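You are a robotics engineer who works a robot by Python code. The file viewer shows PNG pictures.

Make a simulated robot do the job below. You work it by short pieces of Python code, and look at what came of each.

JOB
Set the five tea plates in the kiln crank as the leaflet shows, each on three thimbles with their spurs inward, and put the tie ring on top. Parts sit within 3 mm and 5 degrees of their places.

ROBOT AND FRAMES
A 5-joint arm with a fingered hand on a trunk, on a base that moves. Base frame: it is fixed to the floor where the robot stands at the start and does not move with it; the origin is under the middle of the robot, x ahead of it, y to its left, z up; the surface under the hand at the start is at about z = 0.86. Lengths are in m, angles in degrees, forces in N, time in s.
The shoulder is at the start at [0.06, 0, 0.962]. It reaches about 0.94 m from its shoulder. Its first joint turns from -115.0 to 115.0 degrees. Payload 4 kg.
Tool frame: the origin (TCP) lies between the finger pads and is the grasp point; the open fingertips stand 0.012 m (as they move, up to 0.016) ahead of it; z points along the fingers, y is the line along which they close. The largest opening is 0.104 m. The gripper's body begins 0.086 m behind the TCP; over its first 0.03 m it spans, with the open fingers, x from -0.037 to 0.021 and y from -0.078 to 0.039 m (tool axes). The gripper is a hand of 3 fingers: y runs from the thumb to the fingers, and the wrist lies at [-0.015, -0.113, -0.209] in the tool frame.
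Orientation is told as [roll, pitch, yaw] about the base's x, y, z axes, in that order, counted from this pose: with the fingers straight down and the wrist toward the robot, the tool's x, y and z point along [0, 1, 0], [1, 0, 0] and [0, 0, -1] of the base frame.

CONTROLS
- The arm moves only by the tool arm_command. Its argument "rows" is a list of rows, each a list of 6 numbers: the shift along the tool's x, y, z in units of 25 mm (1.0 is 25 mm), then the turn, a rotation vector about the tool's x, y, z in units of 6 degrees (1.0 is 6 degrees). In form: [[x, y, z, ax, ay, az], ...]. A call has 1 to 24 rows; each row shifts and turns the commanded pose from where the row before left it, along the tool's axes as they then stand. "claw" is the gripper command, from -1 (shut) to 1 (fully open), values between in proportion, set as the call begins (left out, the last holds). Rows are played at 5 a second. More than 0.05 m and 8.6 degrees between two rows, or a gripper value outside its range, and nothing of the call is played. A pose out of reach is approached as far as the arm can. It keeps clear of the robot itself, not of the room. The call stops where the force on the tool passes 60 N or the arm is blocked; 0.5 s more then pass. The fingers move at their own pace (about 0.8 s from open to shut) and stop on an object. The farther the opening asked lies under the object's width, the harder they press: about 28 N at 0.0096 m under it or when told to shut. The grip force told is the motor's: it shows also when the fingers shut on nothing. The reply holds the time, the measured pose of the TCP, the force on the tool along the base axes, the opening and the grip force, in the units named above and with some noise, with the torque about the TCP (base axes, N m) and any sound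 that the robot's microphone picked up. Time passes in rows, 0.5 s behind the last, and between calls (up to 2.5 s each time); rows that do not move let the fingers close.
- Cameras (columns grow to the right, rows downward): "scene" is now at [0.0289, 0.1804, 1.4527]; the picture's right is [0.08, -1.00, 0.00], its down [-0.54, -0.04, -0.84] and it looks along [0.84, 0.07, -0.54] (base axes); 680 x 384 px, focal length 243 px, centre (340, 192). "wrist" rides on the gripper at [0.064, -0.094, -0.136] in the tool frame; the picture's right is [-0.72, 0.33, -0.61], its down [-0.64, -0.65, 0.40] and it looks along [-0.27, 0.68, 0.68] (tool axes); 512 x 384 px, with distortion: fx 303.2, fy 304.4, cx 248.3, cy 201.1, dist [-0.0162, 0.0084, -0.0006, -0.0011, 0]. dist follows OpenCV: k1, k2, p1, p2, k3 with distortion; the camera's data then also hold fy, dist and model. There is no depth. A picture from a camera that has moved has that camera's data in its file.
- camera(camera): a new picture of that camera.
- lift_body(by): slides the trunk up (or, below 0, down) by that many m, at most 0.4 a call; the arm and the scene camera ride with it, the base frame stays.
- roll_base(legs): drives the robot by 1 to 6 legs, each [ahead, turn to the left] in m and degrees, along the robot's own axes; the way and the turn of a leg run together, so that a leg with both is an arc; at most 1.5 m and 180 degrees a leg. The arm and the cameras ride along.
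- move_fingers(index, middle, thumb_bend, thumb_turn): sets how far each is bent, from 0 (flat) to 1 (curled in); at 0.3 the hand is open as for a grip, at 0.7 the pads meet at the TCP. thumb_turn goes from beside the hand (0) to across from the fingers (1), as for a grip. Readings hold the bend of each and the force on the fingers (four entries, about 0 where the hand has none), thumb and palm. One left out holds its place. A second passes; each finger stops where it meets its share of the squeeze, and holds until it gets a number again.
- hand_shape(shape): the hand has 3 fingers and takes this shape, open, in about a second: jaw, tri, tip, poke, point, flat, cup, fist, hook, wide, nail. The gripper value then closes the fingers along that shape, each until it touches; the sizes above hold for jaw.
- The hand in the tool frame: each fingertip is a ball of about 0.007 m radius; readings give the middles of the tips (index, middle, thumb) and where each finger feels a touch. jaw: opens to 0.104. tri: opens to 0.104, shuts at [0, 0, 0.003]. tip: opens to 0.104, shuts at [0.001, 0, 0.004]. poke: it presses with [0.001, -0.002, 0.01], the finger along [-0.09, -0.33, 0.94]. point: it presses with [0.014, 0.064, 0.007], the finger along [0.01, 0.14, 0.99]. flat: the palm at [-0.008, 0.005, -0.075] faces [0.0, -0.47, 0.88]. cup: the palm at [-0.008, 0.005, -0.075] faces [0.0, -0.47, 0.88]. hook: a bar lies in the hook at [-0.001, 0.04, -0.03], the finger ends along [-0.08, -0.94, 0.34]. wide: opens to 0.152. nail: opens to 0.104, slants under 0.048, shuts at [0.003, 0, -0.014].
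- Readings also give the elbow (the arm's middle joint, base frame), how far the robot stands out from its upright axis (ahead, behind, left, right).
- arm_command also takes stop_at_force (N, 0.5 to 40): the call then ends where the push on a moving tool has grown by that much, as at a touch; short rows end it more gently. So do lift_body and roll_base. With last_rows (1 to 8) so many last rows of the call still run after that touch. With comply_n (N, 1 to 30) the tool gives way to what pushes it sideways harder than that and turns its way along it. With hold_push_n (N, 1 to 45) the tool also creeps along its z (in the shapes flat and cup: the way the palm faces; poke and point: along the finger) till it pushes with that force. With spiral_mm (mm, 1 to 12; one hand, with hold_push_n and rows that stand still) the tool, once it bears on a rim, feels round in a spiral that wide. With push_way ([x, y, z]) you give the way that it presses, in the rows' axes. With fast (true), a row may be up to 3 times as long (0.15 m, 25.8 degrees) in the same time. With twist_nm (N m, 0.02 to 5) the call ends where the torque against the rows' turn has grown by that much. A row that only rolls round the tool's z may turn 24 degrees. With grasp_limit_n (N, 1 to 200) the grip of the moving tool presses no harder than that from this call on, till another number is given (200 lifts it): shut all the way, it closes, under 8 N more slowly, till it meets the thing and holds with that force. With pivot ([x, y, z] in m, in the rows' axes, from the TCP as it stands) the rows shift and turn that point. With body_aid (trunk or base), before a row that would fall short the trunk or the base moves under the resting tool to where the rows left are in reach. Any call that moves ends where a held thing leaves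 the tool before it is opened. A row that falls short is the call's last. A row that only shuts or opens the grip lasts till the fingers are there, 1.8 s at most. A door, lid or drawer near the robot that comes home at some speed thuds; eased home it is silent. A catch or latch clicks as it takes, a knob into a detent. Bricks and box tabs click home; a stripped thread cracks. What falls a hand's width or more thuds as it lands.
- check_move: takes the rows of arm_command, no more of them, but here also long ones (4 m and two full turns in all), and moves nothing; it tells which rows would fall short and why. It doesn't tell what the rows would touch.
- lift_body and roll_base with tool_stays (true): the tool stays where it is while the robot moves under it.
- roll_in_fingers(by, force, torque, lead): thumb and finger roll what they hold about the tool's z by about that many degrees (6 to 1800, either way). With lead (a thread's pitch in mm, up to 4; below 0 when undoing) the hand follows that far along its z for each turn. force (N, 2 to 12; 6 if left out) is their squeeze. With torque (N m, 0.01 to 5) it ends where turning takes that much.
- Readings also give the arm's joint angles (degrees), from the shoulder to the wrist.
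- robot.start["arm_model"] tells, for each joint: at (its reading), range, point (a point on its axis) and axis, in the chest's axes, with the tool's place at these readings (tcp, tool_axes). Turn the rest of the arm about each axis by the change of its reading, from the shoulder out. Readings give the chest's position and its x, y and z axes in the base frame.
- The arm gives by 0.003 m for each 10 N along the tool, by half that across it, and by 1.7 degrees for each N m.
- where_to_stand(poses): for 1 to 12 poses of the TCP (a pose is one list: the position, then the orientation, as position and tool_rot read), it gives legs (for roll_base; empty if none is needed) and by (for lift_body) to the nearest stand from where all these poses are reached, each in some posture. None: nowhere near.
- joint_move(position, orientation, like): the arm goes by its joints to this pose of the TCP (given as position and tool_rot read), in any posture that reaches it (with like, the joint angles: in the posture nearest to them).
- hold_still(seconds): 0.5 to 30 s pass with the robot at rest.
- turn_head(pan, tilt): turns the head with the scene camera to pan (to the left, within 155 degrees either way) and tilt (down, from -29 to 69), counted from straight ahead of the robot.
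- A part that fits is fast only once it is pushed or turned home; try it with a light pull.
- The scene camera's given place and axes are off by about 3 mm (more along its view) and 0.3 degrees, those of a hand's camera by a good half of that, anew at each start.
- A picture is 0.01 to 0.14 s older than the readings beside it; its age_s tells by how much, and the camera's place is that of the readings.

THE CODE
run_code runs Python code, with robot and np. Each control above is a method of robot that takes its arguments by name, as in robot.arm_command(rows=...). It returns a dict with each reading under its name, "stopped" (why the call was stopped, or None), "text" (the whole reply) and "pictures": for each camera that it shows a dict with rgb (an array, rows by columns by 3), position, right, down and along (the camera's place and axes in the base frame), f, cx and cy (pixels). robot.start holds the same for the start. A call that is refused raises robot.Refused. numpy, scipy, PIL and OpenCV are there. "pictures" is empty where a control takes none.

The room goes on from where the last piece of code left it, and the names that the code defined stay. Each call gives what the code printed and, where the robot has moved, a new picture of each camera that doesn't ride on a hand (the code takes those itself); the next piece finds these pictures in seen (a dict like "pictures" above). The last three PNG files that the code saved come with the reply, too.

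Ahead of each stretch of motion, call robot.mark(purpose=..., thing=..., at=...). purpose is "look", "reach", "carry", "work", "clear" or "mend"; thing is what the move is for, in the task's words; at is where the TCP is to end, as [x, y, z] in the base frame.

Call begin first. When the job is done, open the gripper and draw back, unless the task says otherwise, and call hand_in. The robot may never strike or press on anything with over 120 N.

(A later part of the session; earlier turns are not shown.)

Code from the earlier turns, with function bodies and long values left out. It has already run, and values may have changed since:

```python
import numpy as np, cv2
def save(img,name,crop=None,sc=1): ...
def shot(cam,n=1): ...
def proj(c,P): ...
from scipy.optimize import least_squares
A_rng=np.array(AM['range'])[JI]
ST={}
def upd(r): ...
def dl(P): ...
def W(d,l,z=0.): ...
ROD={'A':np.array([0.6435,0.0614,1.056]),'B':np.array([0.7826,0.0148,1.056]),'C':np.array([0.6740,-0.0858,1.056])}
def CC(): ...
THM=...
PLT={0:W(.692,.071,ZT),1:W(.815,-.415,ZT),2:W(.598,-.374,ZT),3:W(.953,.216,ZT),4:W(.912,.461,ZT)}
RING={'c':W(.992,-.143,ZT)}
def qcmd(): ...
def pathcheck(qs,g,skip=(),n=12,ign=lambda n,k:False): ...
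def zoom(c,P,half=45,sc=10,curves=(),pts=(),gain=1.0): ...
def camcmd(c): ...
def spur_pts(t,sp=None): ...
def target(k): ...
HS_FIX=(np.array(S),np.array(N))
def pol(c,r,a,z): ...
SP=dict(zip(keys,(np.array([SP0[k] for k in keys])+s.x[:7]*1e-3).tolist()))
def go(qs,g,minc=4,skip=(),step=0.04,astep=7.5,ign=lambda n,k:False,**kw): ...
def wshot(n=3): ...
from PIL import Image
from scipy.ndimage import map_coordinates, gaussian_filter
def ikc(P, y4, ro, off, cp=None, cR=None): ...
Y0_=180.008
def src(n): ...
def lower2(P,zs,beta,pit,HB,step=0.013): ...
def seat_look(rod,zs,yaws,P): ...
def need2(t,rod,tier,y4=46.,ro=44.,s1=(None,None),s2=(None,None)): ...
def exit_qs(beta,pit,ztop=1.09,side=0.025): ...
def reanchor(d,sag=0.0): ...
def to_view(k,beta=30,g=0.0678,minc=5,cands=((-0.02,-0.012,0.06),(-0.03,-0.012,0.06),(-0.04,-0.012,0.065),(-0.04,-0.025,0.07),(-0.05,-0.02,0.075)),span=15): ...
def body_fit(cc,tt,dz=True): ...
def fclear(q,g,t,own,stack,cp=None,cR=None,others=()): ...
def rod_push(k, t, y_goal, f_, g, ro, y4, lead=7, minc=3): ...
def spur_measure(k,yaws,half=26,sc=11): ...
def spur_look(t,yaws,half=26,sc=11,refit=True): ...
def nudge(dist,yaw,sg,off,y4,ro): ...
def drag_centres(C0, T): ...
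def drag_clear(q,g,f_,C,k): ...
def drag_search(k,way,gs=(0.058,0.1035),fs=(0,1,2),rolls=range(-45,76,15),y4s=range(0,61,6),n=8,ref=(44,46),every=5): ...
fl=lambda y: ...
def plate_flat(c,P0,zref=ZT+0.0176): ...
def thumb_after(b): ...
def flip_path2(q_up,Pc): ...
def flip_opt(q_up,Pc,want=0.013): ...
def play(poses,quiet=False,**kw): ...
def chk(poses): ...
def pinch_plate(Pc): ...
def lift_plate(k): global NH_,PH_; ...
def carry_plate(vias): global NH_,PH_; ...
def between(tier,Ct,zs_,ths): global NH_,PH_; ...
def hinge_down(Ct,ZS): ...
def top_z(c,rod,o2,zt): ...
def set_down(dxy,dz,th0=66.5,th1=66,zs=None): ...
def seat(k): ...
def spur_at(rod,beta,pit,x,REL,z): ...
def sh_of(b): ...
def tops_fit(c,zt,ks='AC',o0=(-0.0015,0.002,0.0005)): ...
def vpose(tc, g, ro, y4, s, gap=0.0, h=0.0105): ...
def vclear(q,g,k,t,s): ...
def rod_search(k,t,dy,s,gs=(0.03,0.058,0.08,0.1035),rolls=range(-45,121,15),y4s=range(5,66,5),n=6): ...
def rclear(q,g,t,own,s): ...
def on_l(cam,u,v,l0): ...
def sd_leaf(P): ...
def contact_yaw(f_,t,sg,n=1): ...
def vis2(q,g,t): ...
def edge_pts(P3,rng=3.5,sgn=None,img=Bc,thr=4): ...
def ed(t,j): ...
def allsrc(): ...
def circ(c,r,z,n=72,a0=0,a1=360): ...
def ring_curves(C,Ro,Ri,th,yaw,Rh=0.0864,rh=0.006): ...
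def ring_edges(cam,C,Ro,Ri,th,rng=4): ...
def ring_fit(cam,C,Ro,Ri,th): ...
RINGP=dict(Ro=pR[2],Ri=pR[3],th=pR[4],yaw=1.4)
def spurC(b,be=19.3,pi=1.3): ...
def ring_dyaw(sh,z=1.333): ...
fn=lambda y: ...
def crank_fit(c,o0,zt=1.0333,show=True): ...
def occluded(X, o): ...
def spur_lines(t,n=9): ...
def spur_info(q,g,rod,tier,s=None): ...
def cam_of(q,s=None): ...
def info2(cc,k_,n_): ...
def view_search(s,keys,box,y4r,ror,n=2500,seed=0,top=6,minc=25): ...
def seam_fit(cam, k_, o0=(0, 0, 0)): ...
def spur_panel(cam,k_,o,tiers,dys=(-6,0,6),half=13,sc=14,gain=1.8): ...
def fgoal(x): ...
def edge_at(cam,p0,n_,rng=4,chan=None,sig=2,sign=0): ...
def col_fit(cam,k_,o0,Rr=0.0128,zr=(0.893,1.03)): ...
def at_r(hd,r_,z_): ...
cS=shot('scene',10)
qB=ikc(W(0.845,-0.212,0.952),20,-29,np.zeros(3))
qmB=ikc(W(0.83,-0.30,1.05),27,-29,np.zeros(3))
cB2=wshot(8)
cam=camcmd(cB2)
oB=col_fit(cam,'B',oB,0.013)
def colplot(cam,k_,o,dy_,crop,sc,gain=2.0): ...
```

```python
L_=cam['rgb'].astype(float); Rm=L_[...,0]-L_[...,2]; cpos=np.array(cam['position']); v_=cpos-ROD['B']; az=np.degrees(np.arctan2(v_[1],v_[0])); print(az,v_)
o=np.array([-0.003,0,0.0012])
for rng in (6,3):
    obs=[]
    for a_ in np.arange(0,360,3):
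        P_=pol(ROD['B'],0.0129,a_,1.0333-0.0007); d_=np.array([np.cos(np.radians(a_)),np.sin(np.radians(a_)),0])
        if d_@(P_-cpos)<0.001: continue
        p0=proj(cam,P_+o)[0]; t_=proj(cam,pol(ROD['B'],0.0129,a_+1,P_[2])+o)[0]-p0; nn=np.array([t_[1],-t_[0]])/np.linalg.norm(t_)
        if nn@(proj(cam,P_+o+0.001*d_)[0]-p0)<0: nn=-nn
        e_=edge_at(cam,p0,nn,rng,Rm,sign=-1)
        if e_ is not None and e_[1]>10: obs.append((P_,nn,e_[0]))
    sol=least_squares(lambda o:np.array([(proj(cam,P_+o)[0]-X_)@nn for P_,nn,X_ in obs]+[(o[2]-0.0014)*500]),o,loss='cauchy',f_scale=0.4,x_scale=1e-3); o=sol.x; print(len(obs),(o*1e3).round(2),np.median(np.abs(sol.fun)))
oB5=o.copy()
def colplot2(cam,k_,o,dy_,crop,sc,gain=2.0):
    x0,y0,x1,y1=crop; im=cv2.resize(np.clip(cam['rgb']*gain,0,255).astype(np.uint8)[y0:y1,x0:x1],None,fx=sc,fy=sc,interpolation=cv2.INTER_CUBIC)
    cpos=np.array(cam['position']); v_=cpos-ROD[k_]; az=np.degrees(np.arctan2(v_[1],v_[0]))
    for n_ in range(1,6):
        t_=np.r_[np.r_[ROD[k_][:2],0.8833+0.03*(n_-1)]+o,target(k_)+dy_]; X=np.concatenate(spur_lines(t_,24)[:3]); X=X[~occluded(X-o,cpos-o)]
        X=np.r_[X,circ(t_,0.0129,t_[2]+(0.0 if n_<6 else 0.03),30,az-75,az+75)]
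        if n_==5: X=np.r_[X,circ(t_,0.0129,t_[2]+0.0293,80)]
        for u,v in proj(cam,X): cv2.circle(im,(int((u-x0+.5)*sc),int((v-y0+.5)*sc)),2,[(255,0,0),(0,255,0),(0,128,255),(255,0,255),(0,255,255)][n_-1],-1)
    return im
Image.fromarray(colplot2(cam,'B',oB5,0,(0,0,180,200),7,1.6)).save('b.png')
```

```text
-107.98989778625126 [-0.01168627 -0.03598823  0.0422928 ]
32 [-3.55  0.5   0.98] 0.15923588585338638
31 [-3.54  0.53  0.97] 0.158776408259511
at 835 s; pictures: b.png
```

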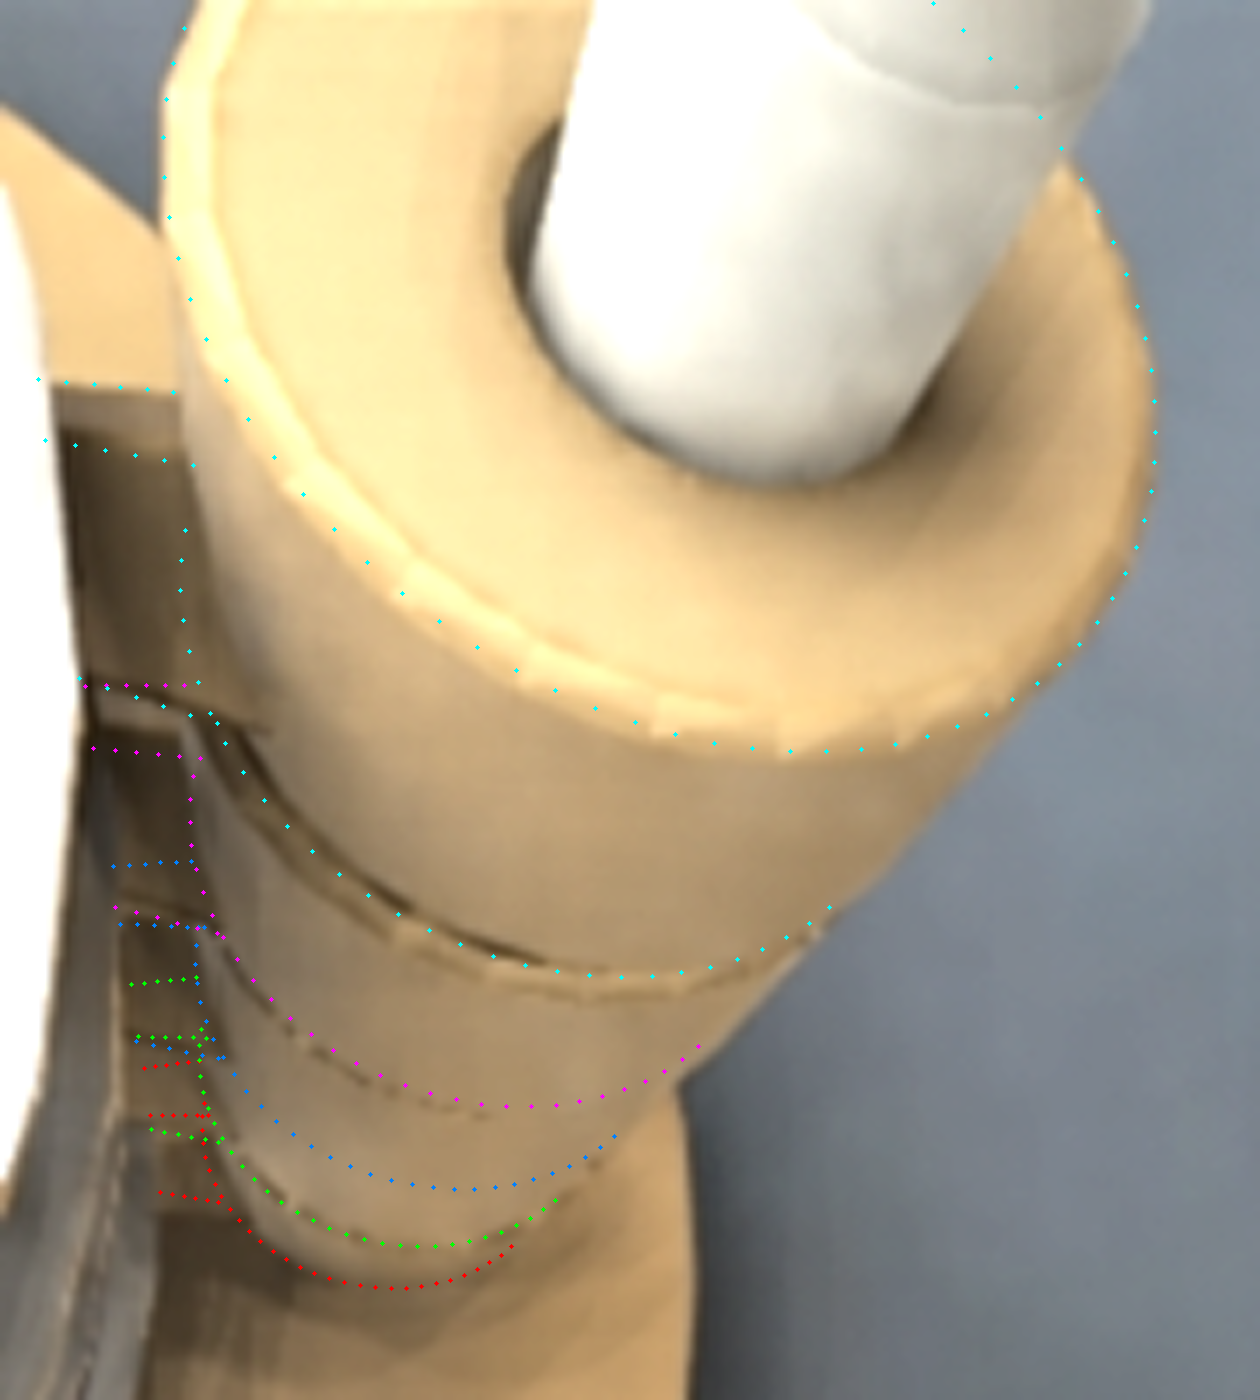

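```python
print({k:np.round(v,4).tolist() for k,v in THM.items()}); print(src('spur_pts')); print(SP)
ims=[robot.camera(camera='wrist')['pictures']['wrist']['rgb'].astype(np.float32) for i in range(30)]
avg=np.mean(ims,0); 
x0,y0,x1,y1=5,115,75,200; sc=18
g_=avg[y0:y1,x0:x1]; im=cv2.resize(g_,None,fx=sc,fy=sc,interpolation=cv2.INTER_LANCZOS4); im=np.clip((im-25)*2.6,0,255).astype(np.uint8)
Image.fromarray(im).save('a.png')
```

```text
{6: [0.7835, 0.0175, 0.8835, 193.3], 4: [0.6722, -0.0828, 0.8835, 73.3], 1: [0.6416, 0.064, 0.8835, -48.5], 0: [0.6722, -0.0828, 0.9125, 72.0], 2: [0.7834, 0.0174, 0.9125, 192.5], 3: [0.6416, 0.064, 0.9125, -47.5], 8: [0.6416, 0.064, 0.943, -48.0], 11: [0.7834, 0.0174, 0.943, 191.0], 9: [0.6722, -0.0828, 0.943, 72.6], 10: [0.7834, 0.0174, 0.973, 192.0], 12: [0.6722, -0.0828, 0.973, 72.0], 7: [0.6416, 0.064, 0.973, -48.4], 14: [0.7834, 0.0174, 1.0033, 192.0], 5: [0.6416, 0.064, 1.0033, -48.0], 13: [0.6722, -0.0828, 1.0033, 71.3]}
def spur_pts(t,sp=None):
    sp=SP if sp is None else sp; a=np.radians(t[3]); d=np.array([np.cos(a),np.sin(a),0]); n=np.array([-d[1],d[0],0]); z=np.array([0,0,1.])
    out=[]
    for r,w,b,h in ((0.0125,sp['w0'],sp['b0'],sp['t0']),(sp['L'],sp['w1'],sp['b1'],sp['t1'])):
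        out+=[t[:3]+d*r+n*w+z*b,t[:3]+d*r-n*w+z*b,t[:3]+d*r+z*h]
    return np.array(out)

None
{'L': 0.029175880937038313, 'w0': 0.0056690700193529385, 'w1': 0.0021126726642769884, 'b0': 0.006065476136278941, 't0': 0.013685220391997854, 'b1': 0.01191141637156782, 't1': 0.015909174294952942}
at 835 s; pictures: a.png
```

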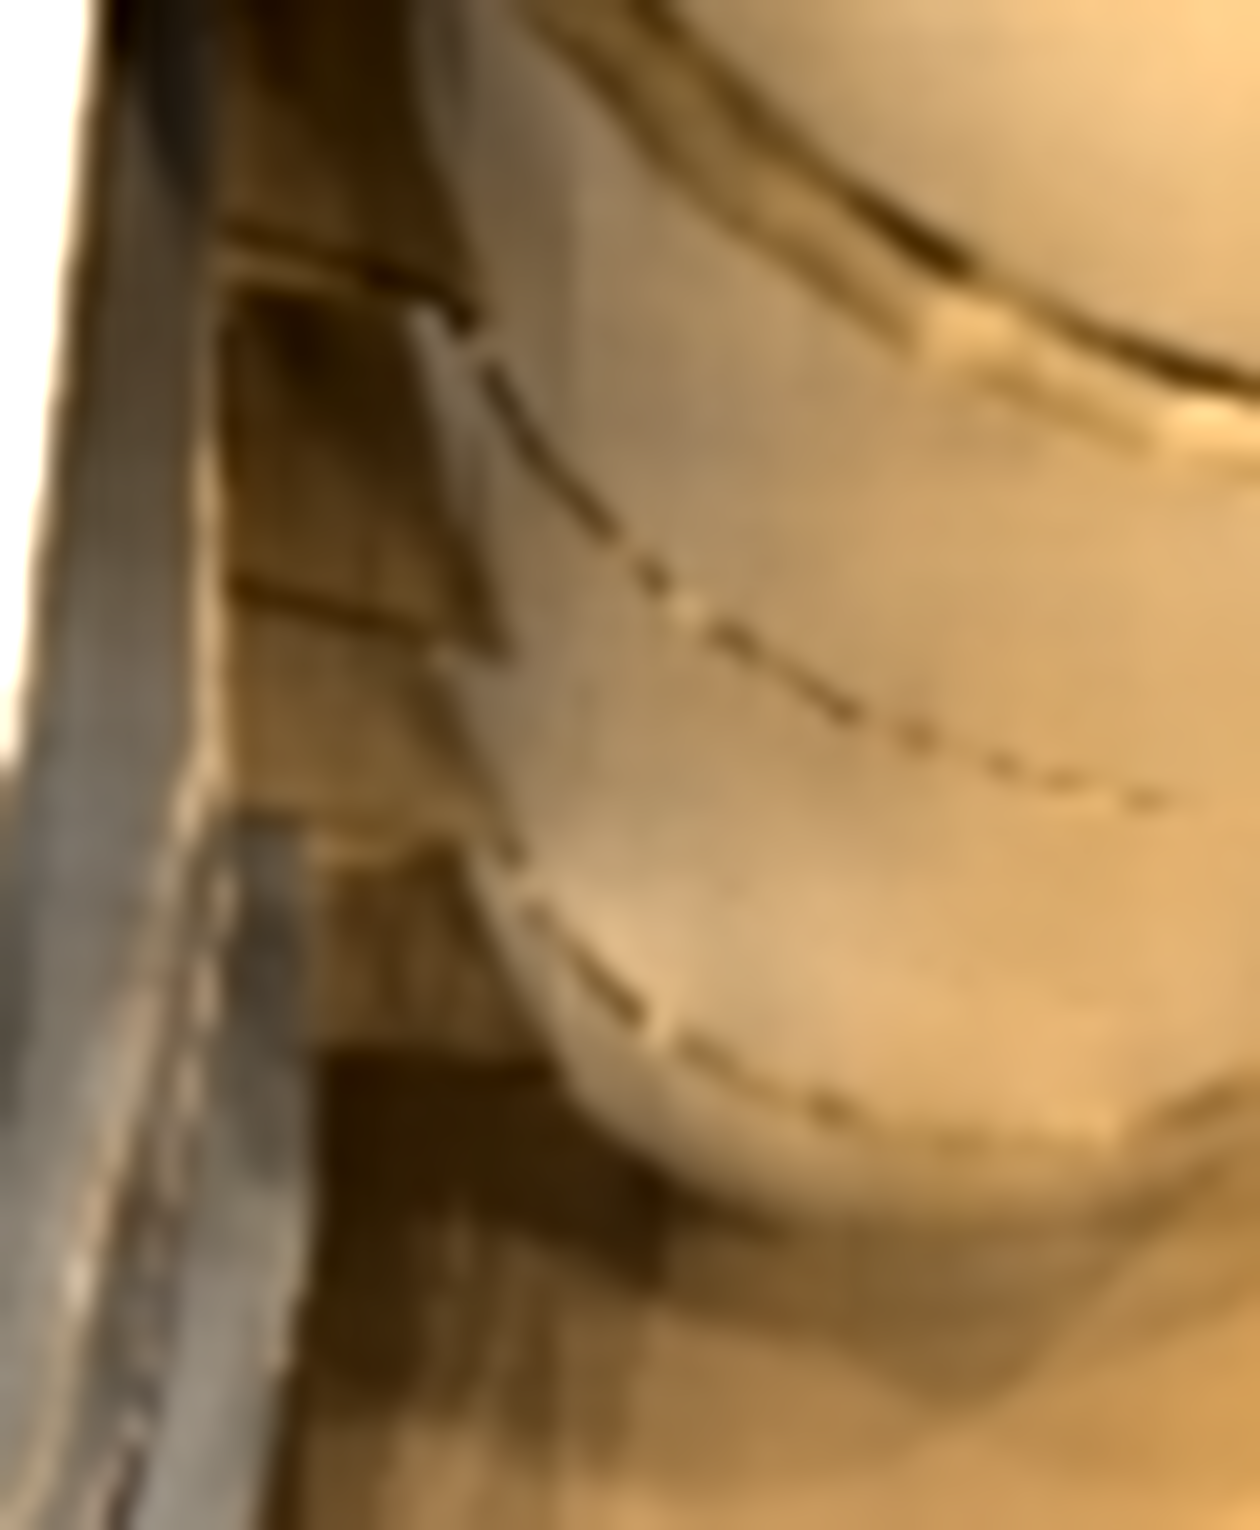

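```python
Lg=avg.mean(2); np.set_printoptions(linewidth=250)
print('cols',np.arange(17,40))
for v in range(124,180): print(v,np.round(Lg[v,17:40]).astype(int))
print('cols',np.arange(40,76,3))
for v in range(172,190): print(v,np.round(Lg[v,40:76:3]).astype(int))
```

```text
cols [17 18 19 20 21 22 23 24 25 26 27 28 29 30 31 32 33 34 35 36 37 38 39]
124 [46 47 44 42 41 41 39 37 36 36 36 38 46 54 58 58 58 59 61 65 70 71 71]
125 [47 48 45 43 43 43 42 39 37 37 38 38 42 52 58 58 58 59 61 64 71 72 72]
126 [47 47 46 45 44 45 44 40 38 38 38 38 40 49 57 58 58 59 60 64 71 73 73]
127 [42 40 41 43 44 45 45 42 39 38 39 38 40 47 57 59 59 59 60 63 70 72 72]
128 [46 42 39 39 39 41 42 41 38 38 40 40 39 43 55 59 60 60 60 62 69 72 72]
129 [54 53 49 47 44 41 37 36 34 35 38 40 40 43 52 59 61 61 61 63 70 71 72]
130 [51 47 46 47 48 47 43 40 33 30 32 35 38 44 51 59 62 62 61 63 70 71 72]
131 [46 38 34 34 36 38 40 40 38 37 37 38 36 40 49 58 62 63 62 64 70 71 72]
132 [46 38 33 31 30 32 35 37 38 40 47 58 49 35 44 57 63 63 63 64 69 70 71]
133 [40 37 35 32 30 31 33 35 36 37 45 60 60 45 53 61 64 64 63 64 69 69 70]
134 [39 39 37 33 30 31 33 35 36 36 41 55 64 61 61 62 65 64 63 64 69 70 70]
135 [41 39 39 35 32 32 33 34 35 36 38 50 63 63 56 51 62 65 63 64 69 70 71]
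136 [41 40 40 38 34 33 34 35 35 36 37 47 60 63 57 45 56 65 64 65 69 70 71]
137 [42 39 41 39 36 35 35 35 35 36 37 44 57 63 61 49 47 62 65 65 69 70 71]
138 [41 38 40 39 38 37 36 35 35 36 37 41 52 61 61 57 48 55 62 65 68 70 70]
139 [43 39 41 40 40 40 39 37 36 37 38 39 50 58 58 61 52 46 58 66 69 71 71]
140 [47 40 42 41 41 43 41 39 38 37 38 39 48 56 56 62 58 48 51 62 69 72 73]
141 [51 41 43 42 42 44 44 42 40 39 39 40 46 54 55 61 63 57 51 55 64 71 73]
142 [57 44 44 43 43 45 46 44 42 41 41 40 45 52 54 61 63 62 58 51 54 67 73]
143 [59 46 45 44 44 46 47 46 44 43 42 40 43 50 53 60 63 64 64 61 51 57 70]
144 [58 47 46 45 46 47 47 47 46 46 45 43 42 45 51 59 64 65 66 67 61 55 65]
145 [59 48 48 47 47 48 48 47 45 48 48 45 42 42 48 58 64 66 67 69 68 66 70]
146 [58 46 47 48 48 49 49 48 46 50 51 48 44 41 45 56 63 66 67 69 71 72 72]
147 [56 39 41 44 46 48 49 48 47 50 52 50 46 40 41 53 63 66 67 69 71 73 74]
148 [63 43 40 40 40 40 42 44 45 49 51 52 47 42 41 51 63 67 67 69 72 74 75]
149 [70 50 48 49 47 44 42 40 39 42 44 48 47 44 43 50 62 68 69 70 73 74 75]
150 [71 53 52 53 53 51 51 47 45 45 43 45 50 48 45 47 58 67 69 71 74 74 75]
151 [69 54 54 54 53 53 54 51 49 49 48 50 58 57 54 52 59 67 70 72 74 75 76]
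152 [67 55 54 54 53 54 55 52 51 50 49 49 54 59 62 62 65 69 70 72 73 75 76]
153 [71 56 56 56 55 55 56 55 53 51 48 46 49 57 64 66 68 69 71 72 71 74 76]
154 [72 58 57 58 57 56 56 55 55 54 50 47 47 54 62 66 68 69 72 73 72 75 77]
155 [74 58 57 59 58 57 56 56 57 57 53 48 46 51 61 66 68 69 72 73 73 76 78]
156 [76 59 57 59 59 57 56 56 58 59 56 52 49 49 57 64 68 70 72 73 73 77 78]
157 [78 60 58 59 59 59 57 56 58 59 58 55 53 51 55 62 68 71 73 73 74 77 78]
158 [76 62 60 61 62 61 59 58 59 59 58 58 56 55 55 60 68 73 74 74 75 77 78]
159 [69 57 57 59 60 60 59 58 58 58 58 59 60 60 58 59 67 73 75 76 78 79 80]
160 [59 49 48 50 52 57 56 55 55 55 57 59 61 62 62 61 66 73 76 78 80 81 81]
161 [56 50 50 52 55 63 61 57 56 56 55 53 53 57 62 61 62 74 78 80 82 83 83]
162 [57 52 53 56 59 65 64 61 59 57 51 46 44 50 65 64 59 72 81 83 84 85 85]
163 [64 54 54 57 58 60 55 50 49 49 45 42 41 47 65 72 70 79 83 86 86 86 86]
164 [71 55 52 55 58 59 53 46 45 47 45 45 43 45 60 74 78 81 83 88 89 89 88]
165 [68 52 48 51 54 55 50 45 45 46 46 47 44 42 51 70 75 70 75 87 91 92 92]
166 [63 49 46 48 52 54 50 45 45 44 46 48 46 42 46 63 72 68 70 81 89 94 94]
167 [55 47 46 47 50 54 51 47 46 44 46 50 49 45 45 55 69 72 72 73 78 91 96]
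168 [53 47 48 49 50 54 52 49 47 44 47 51 49 48 48 51 64 71 74 73 66 79 92]
169 [55 47 49 50 51 54 52 51 48 44 46 50 49 49 51 49 57 67 74 79 67 64 78]
170 [57 48 49 50 52 54 52 51 48 44 45 49 47 49 51 49 51 61 71 80 75 66 61]
171 [58 51 50 51 52 53 51 49 47 46 45 47 47 49 50 48 47 55 66 76 76 75 64]
172 [57 53 52 51 52 51 49 46 45 45 44 44 45 48 49 47 45 48 59 71 74 75 74]
173 [57 55 53 51 49 44 38 36 36 37 38 39 39 42 44 44 42 42 49 66 72 72 73]
174 [57 55 55 55 51 43 34 32 32 33 35 35 35 36 36 36 35 34 40 57 69 71 71]
175 [58 55 56 57 55 43 34 32 33 34 34 35 35 35 35 35 36 37 40 52 66 69 70]
176 [60 57 56 57 56 44 34 33 33 34 35 35 35 36 36 36 37 38 39 43 55 63 67]
177 [63 58 56 57 56 43 34 33 33 34 35 35 35 35 36 36 37 38 38 38 43 52 60]
178 [64 59 56 57 56 44 33 33 33 34 35 35 36 36 36 36 37 37 37 38 39 42 48]
179 [64 61 58 58 58 45 33 33 34 35 35 35 36 36 36 36 37 38 38 38 39 38 39]
cols [40 43 46 49 52 55 58 61 64 67 70 73]
172 [78 76 85 90 92 92 91 93 93 91 91 90]
173 [77 69 83 89 91 90 90 92 93 90 89 88]
174 [72 75 78 87 90 89 90 92 92 89 89 81]
175 [70 80 74 81 86 88 89 92 92 89 84 72]
176 [67 77 78 77 76 85 87 90 93 88 72 70]
177 [64 73 78 81 74 80 81 87 91 84 70 74]
178 [55 67 75 81 77 77 75 81 83 80 75 73]
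179 [41 62 71 77 77 77 76 81 80 78 74 70]
180 [35 54 65 73 74 75 76 80 78 74 68 70]
181 [35 43 56 67 70 71 73 74 75 68 64 70]
182 [36 40 48 61 64 67 68 70 70 63 65 70]
183 [37 46 48 56 59 62 64 66 68 64 71 73]
184 [38 50 54 57 58 62 64 68 70 68 76 75]
185 [39 51 56 58 59 62 64 68 68 72 77 75]
186 [44 51 55 60 59 61 64 66 68 75 75 73]
187 [53 53 56 59 59 60 62 65 69 75 73 75]
188 [59 60 59 59 59 61 62 65 71 74 74 80]
189 [61 66 66 64 61 62 65 66 73 75 78 82]
at 835 s; pictures: none, as the robot has not moved
```

```python
def dist_curve(uv,C):
    C=np.asarray(C); i=np.argmin(np.linalg.norm(C[:-1]-uv,axis=1)); t=C[i+1]-C[i]; t/=np.linalg.norm(t); return (uv-C[i])@np.array([t[1],-t[0]])
def spur_edge_uv(cam,t_,which,ext=0.0):
    V=spur_pts(t_); a,b={'ridge':(2,5),'p':(0,3),'m':(1,4)}[which]; return proj(cam,np.linspace(V[a]+(V[a]-V[b])*0.3,V[b],40))
cpos=np.array(cam['position']); az=np.degrees(np.arctan2(*(cpos-ROD['B'])[[1,0]]))
data={1:dict(p=[(23,172.8),(24,172.75),(26,172.8),(28,172.9),(31,173.1),(33,173.1)],ridge=[(24,162.3),(26,162.3),(28,161.6),(29,161.4)],bot=[(38,176.6),(40,178.3),(43,179.9),(46,180.9),(49,181.7),(52,182),(58,182.2),(64,181.8),(67,180.6)],top=[(43,173),(46,175),(49,176.2),(52,177.1),(55,178),(58,178.2),(70,176.6),(73,175.2)]),
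 2:dict(p=[(18,159.4),(19,159.5),(20,159.6),(21,159.7),(28,160.7),(29,160.8)],ridge=[],bot=[(43,173),(46,175),(49,176.2),(52,177.1),(55,178),(58,178.2),(70,176.6),(73,175.2)],top=[]),
 3:dict(p=[(18,147.9),(20,148.2),(22,148.6),(24,149.3),(26,149.8),(28,150.2)],ridge=[(19,130.5),(21,130.7)],bot=[],top=[(32,135),(33,137),(35,139),(37,142.5),(39,144)]),
 4:dict(p=[(18,127.9),(20,128.2),(22,128.9),(24,129.6),(26,130.5),(28,131.2)],ridge=[],bot=[(32,135),(33,137),(35,139),(37,142.5),(39,144)],top=[])}
for n_,D_ in data.items():
    def fn(x):
        t_=np.r_[np.r_[ROD['B'][:2],0.8833+0.03*(n_-1)]+oB5+np.r_[x[:2]*1e-3,0],192+x[2]]; r=[]
        for w in ('p','ridge'): r+=[dist_curve(np.array(u),spur_edge_uv(cam,t_,w)) for u in D_[w]]
        r+=[dist_curve(np.array(u),proj(cam,circ(t_,0.0129,t_[2]+0.0007,200,az-100,az+100))) for u in D_['bot']]
        r+=[0.5*dist_curve(np.array(u),proj(cam,circ(t_,0.0129,t_[2]+0.03,200,az-100,az+100))) for u in D_['top']]
        return np.r_[r,x[:2]*0.5]
    s=least_squares(fn,[0,0,0.]); print(n_,s.x.round(2),s.fun.round(1))
print(A_rng,Y0_)
```

```text
1 [0.21 0.34 7.41] [ 0.  -0.1 -0.2 -0.2 -0.2 -0.3  0.3  0.5  0.  -0.1  0.2 -0.1 -0.   0.2  0.3  0.6  0.7  0.1  0.2 -0.3 -0.5 -0.5 -0.6 -0.7 -0.6 -0.5 -0.4  0.1  0.2]
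2 [ 0.24 -0.28 -3.41] [ 0.4  0.3  0.2  0.  -0.6 -0.7  0.3 -0.1 -0.1 -0.1 -0.4 -0.2 -0.   0.2  0.1 -0.1]
3 [-0.15 -0.19 -1.5 ] [ 0.3  0.1  0.   0.3  0.3  0.2 -0.5 -0.4  0.2  0.1  0.3 -0.1  0.  -0.1 -0.1]
4 [ 0.13 -0.57 -4.88] [ 0.2 -0.2 -0.1 -0.1  0.1  0.2  0.1 -0.1  0.3 -0.3  0.1  0.1 -0.3]
[[-112.  112.]
 [ -18.  155.]
 [   2.  147.]
 [-115.  115.]
 [-172.  172.]] 180.008
at 835 s; pictures: none, as the robot has not moved
```

```python
def unwrap(img,cam,c,z,rs,angs):
    A_,R_=np.meshgrid(np.radians(angs),rs); X=np.stack([c[0]+R_*np.cos(A_),c[1]+R_*np.sin(A_),np.full_like(A_,z)],-1).reshape(-1,3); uv=proj(cam,X)
    return map_coordinates(img,uv.T[::-1],order=3,mode='nearest').reshape(A_.shape)
angs=np.arange(150,340,0.125); rs=np.arange(0.0105,0.0150,0.00002); out=[]
for n_ in (5,4,3,2,1):
    U=unwrap(Lg,cam,ROD['B'][:2]+oB5[:2],0.8833+0.03*n_+oB5[2]-0.0005,rs,angs); U=U-gaussian_filter(U,(0,120))*0.8; U=(U-np.percentile(U,1))/(np.percentile(U,99.7)-np.percentile(U,1))
    U=np.repeat((np.clip(U,0,1)*255).astype(np.uint8)[...,None],3,2).copy()
    for a_ in np.arange(162,340,15): cv2.line(U,(int((a_-150)*8),0),(int((a_-150)*8),25),(255,0,0),1); cv2.putText(U,str(a_),(int((a_-150)*8)+2,20),0,0.45,(255,255,0))
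    y_=int((0.0129-0.0105)/0.00002); cv2.line(U,(0,y_),(30,y_),(0,255,0),1); out.append(U)
Image.fromarray(np.vstack(out)).save('a.png')
x0,y0,x1,y1=0,30,170,165; sc=9
im=cv2.resize(avg[y0:y1,x0:x1],None,fx=sc,fy=sc,interpolation=cv2.INTER_LANCZOS4); Image.fromarray(np.clip((im-20)*1.7,0,255).astype(np.uint8)).save('b.png')
```

```text
at 835 s; pictures: a.png, b.png
```

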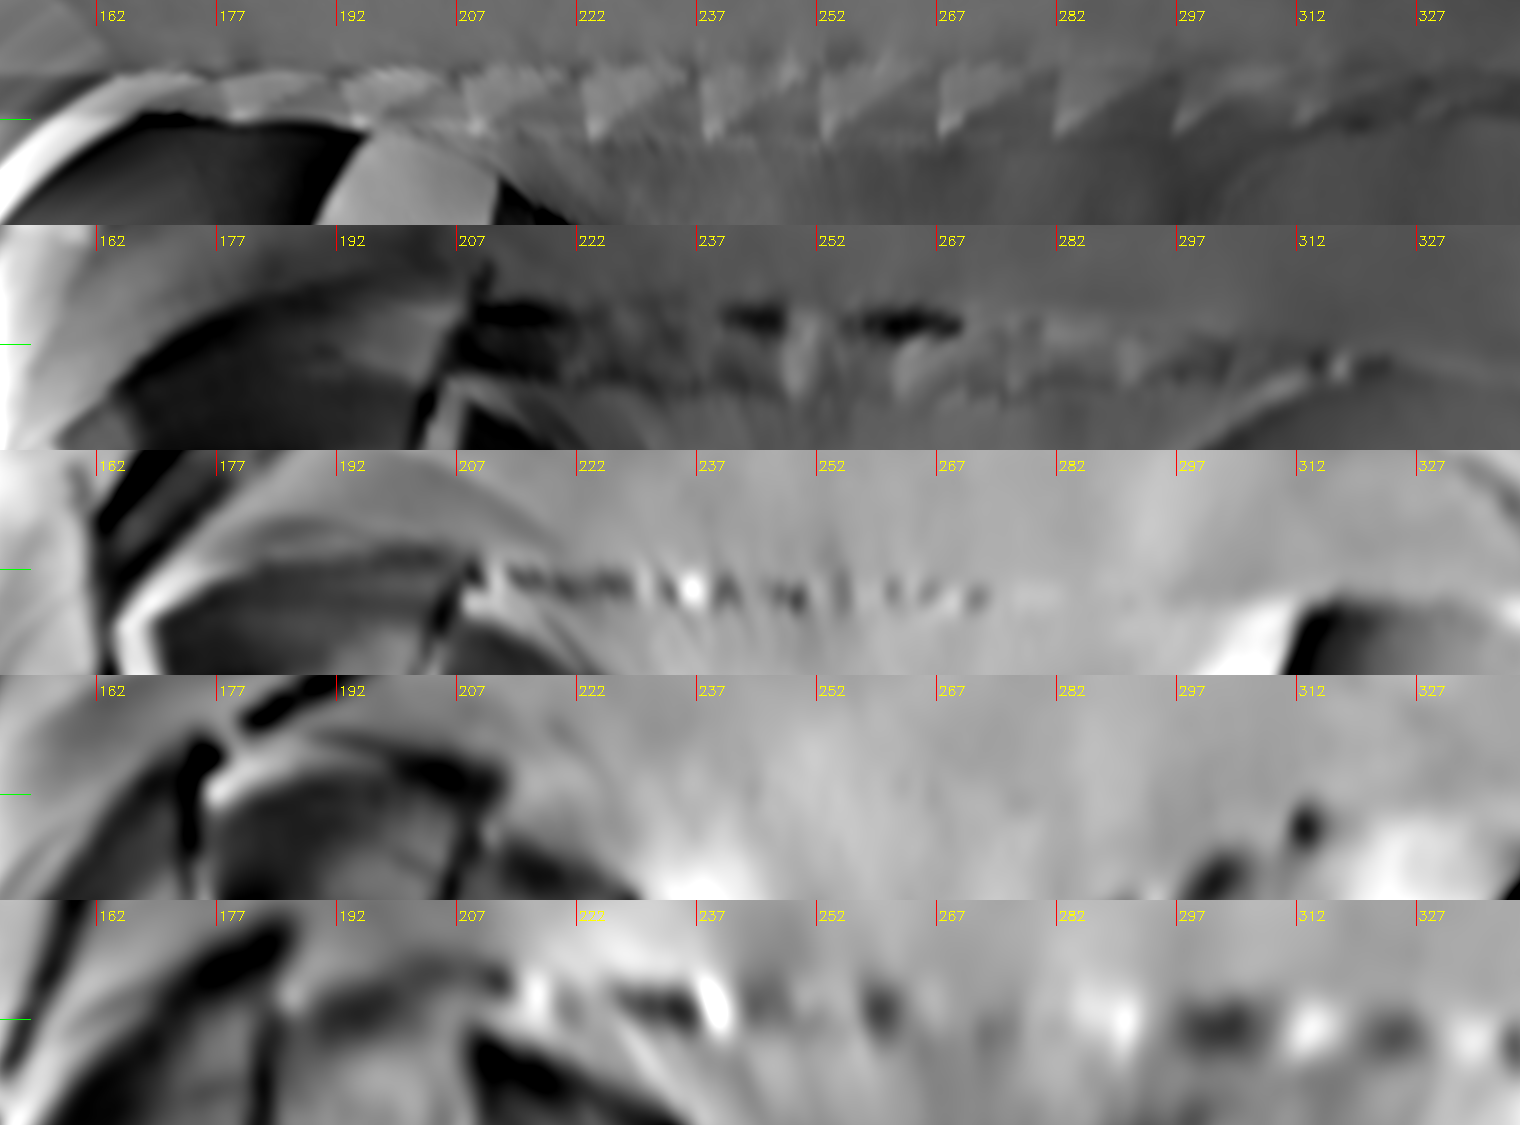

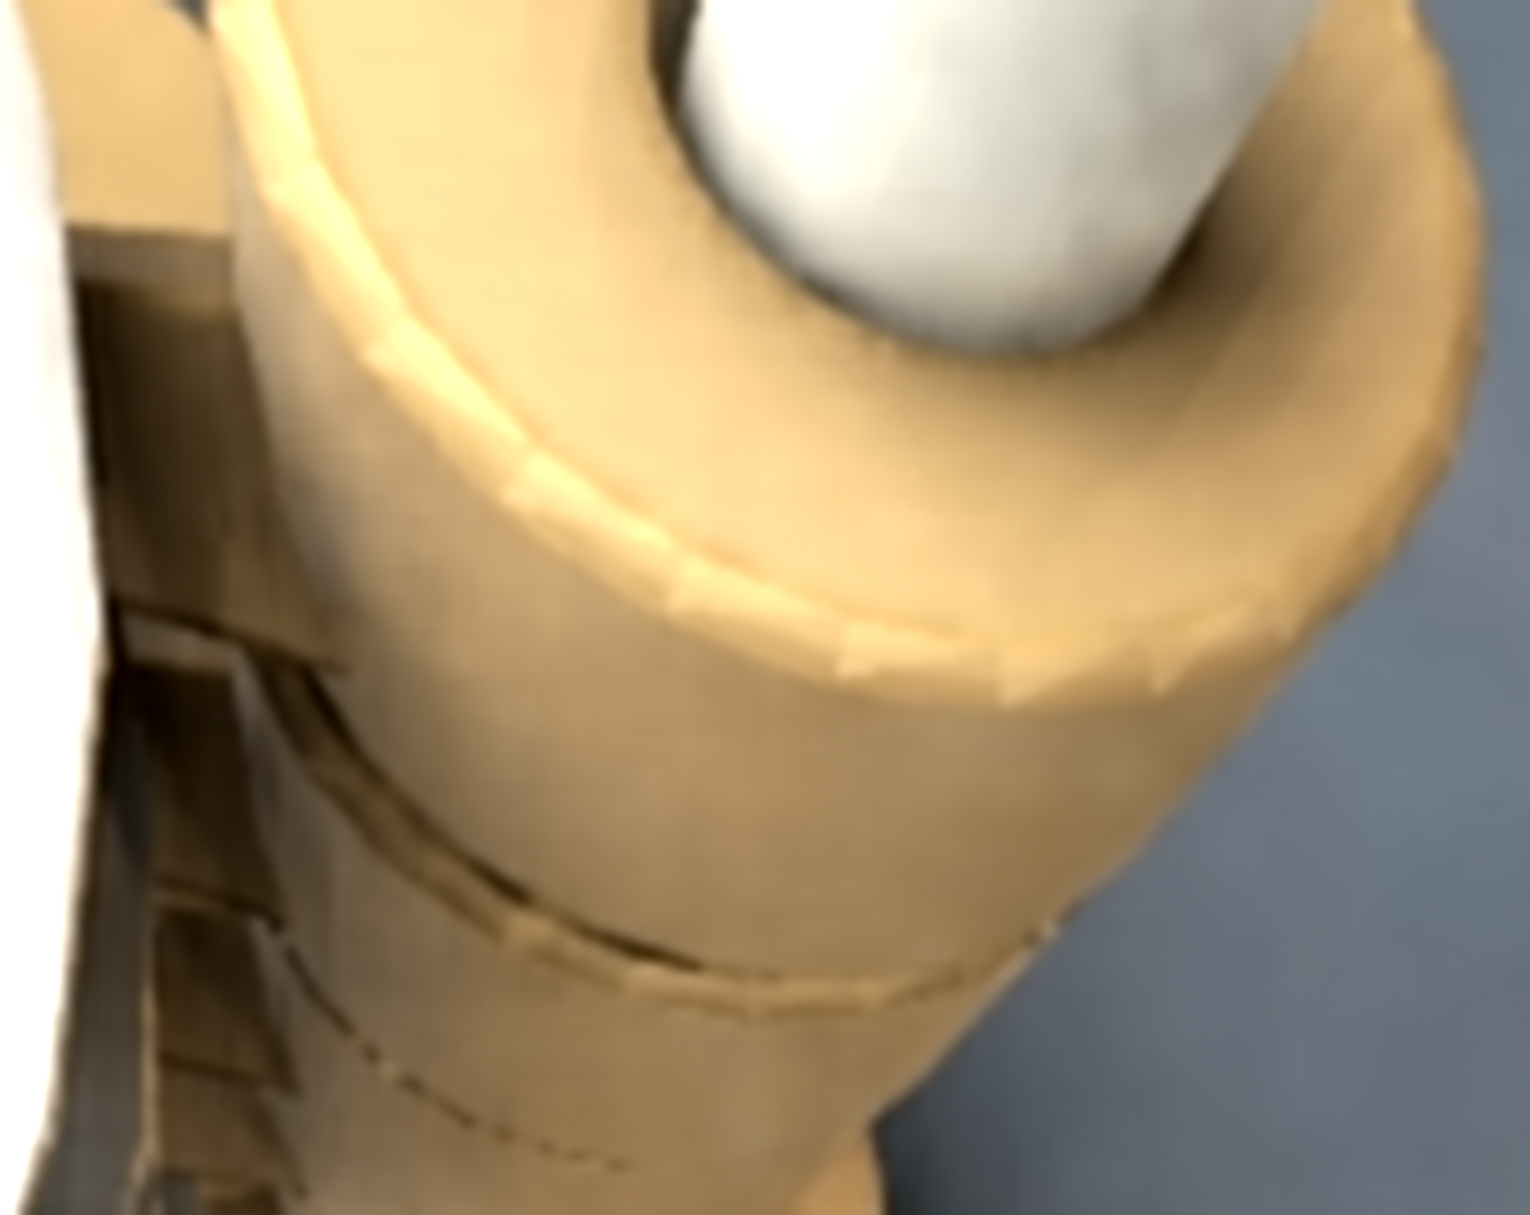

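```python
avgB2=avg.copy(); camB2=dict(cam)
robot.mark(purpose="mend",thing="lowest thimble on the far rod (spur about 7 degrees off inward)",at=[0.80,0.03,0.905])
r=upd(robot.hand_shape(shape='poke')); print(r['text'])
c=wshot(4); save(c['rgb'],'a.png',sc=2)
cS=shot('scene',6); Image.fromarray(zoom(cS,ST['p'][None],40,12,gain=1.3)).save('b.png')
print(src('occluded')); print(HS_FIX); print(PLT)
```

```text
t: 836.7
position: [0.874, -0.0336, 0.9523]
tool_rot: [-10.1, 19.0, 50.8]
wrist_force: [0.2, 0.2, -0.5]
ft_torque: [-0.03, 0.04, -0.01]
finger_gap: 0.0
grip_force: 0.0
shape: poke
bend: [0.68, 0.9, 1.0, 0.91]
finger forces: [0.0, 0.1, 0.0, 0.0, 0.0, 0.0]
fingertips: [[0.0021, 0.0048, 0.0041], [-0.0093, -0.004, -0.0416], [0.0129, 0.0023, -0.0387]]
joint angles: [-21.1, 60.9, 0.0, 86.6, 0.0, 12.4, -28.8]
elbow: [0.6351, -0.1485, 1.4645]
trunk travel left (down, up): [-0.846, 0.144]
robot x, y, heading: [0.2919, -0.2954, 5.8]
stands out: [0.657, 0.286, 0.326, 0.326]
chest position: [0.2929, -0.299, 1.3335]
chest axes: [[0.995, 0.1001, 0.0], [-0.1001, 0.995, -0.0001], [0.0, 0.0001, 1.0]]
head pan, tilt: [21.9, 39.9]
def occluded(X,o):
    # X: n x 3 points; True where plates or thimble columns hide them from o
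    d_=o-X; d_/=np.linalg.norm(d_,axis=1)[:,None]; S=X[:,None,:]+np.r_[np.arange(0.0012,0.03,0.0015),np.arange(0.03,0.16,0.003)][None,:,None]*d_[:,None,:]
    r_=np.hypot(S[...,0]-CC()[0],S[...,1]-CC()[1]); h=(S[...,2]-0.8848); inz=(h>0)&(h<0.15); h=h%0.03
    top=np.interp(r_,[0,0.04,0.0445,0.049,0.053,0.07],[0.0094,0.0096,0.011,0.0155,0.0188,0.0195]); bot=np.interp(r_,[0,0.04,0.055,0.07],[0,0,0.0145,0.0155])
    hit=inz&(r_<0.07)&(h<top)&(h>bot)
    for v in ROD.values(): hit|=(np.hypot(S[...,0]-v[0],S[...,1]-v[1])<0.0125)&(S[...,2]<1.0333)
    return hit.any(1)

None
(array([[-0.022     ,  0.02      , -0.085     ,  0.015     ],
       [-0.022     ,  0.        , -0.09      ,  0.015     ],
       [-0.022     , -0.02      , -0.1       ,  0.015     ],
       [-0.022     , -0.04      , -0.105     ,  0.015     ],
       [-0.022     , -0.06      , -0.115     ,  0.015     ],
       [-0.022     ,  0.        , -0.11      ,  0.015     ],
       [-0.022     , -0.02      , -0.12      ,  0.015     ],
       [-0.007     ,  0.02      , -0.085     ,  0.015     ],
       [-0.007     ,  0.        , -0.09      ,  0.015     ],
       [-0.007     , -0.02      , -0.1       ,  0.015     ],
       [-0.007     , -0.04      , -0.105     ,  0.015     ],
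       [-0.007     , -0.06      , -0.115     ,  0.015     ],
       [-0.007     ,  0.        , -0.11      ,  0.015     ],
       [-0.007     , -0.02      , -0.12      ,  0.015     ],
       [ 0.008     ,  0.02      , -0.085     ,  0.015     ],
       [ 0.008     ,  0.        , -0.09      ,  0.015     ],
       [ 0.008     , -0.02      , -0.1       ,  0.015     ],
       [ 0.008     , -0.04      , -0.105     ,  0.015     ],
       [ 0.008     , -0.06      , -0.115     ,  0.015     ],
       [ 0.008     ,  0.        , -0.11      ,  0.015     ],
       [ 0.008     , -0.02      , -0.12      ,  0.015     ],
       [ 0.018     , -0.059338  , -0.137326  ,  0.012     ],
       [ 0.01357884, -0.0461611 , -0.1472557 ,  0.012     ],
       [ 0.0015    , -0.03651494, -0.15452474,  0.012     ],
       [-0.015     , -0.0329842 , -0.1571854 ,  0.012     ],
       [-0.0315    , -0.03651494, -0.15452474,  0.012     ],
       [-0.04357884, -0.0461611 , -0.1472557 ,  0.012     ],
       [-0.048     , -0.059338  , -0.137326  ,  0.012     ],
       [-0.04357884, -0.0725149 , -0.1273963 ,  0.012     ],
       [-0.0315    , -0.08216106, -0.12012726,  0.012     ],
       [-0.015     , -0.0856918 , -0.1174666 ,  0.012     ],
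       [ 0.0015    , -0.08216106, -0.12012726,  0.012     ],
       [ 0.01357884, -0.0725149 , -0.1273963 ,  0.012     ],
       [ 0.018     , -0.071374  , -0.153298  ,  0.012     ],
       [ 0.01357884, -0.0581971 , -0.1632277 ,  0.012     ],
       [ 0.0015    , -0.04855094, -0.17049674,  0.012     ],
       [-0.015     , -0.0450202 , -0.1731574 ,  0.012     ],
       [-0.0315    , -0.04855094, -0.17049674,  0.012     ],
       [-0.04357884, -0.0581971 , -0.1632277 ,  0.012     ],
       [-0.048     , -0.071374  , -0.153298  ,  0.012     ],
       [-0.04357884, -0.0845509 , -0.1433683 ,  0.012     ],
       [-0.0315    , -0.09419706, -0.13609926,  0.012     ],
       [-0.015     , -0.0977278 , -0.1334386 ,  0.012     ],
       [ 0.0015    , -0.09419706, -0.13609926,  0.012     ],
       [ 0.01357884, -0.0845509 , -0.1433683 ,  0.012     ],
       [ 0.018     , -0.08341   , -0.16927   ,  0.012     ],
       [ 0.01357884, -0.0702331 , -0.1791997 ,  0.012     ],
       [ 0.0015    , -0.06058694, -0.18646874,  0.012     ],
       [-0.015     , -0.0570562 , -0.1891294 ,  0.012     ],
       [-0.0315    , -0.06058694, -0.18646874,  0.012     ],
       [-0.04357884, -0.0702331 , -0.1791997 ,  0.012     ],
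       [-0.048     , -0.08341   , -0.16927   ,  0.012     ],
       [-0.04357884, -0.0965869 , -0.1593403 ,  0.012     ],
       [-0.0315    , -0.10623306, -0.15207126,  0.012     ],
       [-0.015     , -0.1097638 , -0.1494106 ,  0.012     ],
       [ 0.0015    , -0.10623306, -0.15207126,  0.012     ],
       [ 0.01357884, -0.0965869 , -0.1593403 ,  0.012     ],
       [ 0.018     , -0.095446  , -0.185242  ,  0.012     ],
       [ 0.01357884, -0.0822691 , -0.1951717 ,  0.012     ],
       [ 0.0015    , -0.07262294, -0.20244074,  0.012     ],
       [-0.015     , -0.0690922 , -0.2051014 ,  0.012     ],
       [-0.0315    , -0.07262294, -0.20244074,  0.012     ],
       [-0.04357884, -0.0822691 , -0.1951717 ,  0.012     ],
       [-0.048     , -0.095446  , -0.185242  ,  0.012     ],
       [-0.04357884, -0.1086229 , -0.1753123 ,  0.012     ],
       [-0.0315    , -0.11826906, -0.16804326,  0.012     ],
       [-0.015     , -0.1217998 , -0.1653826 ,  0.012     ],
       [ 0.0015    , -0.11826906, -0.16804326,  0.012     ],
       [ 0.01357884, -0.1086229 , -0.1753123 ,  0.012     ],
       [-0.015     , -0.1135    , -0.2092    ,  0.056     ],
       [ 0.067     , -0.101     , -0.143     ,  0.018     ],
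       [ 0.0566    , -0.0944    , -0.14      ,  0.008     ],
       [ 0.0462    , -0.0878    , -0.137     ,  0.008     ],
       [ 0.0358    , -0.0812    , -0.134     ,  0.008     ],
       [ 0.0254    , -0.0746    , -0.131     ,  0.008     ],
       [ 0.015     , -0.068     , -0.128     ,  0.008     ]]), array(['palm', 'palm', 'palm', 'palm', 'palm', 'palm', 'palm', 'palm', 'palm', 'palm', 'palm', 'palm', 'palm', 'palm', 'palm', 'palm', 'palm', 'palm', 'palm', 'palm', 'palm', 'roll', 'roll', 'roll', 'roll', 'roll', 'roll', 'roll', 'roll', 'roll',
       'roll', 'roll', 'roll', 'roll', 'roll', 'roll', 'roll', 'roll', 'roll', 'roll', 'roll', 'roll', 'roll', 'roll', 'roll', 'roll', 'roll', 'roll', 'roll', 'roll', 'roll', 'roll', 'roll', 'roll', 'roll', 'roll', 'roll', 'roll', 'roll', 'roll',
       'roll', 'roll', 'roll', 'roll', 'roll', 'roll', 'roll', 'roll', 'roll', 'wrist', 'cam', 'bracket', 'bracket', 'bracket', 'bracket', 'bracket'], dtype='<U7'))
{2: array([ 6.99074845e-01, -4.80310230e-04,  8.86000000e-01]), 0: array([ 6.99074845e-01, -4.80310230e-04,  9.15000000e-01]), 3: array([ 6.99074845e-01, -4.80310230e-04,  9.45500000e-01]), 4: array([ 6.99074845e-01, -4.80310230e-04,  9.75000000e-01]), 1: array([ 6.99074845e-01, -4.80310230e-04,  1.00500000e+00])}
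at 837 s; pictures: scene, a.png, b.png
```

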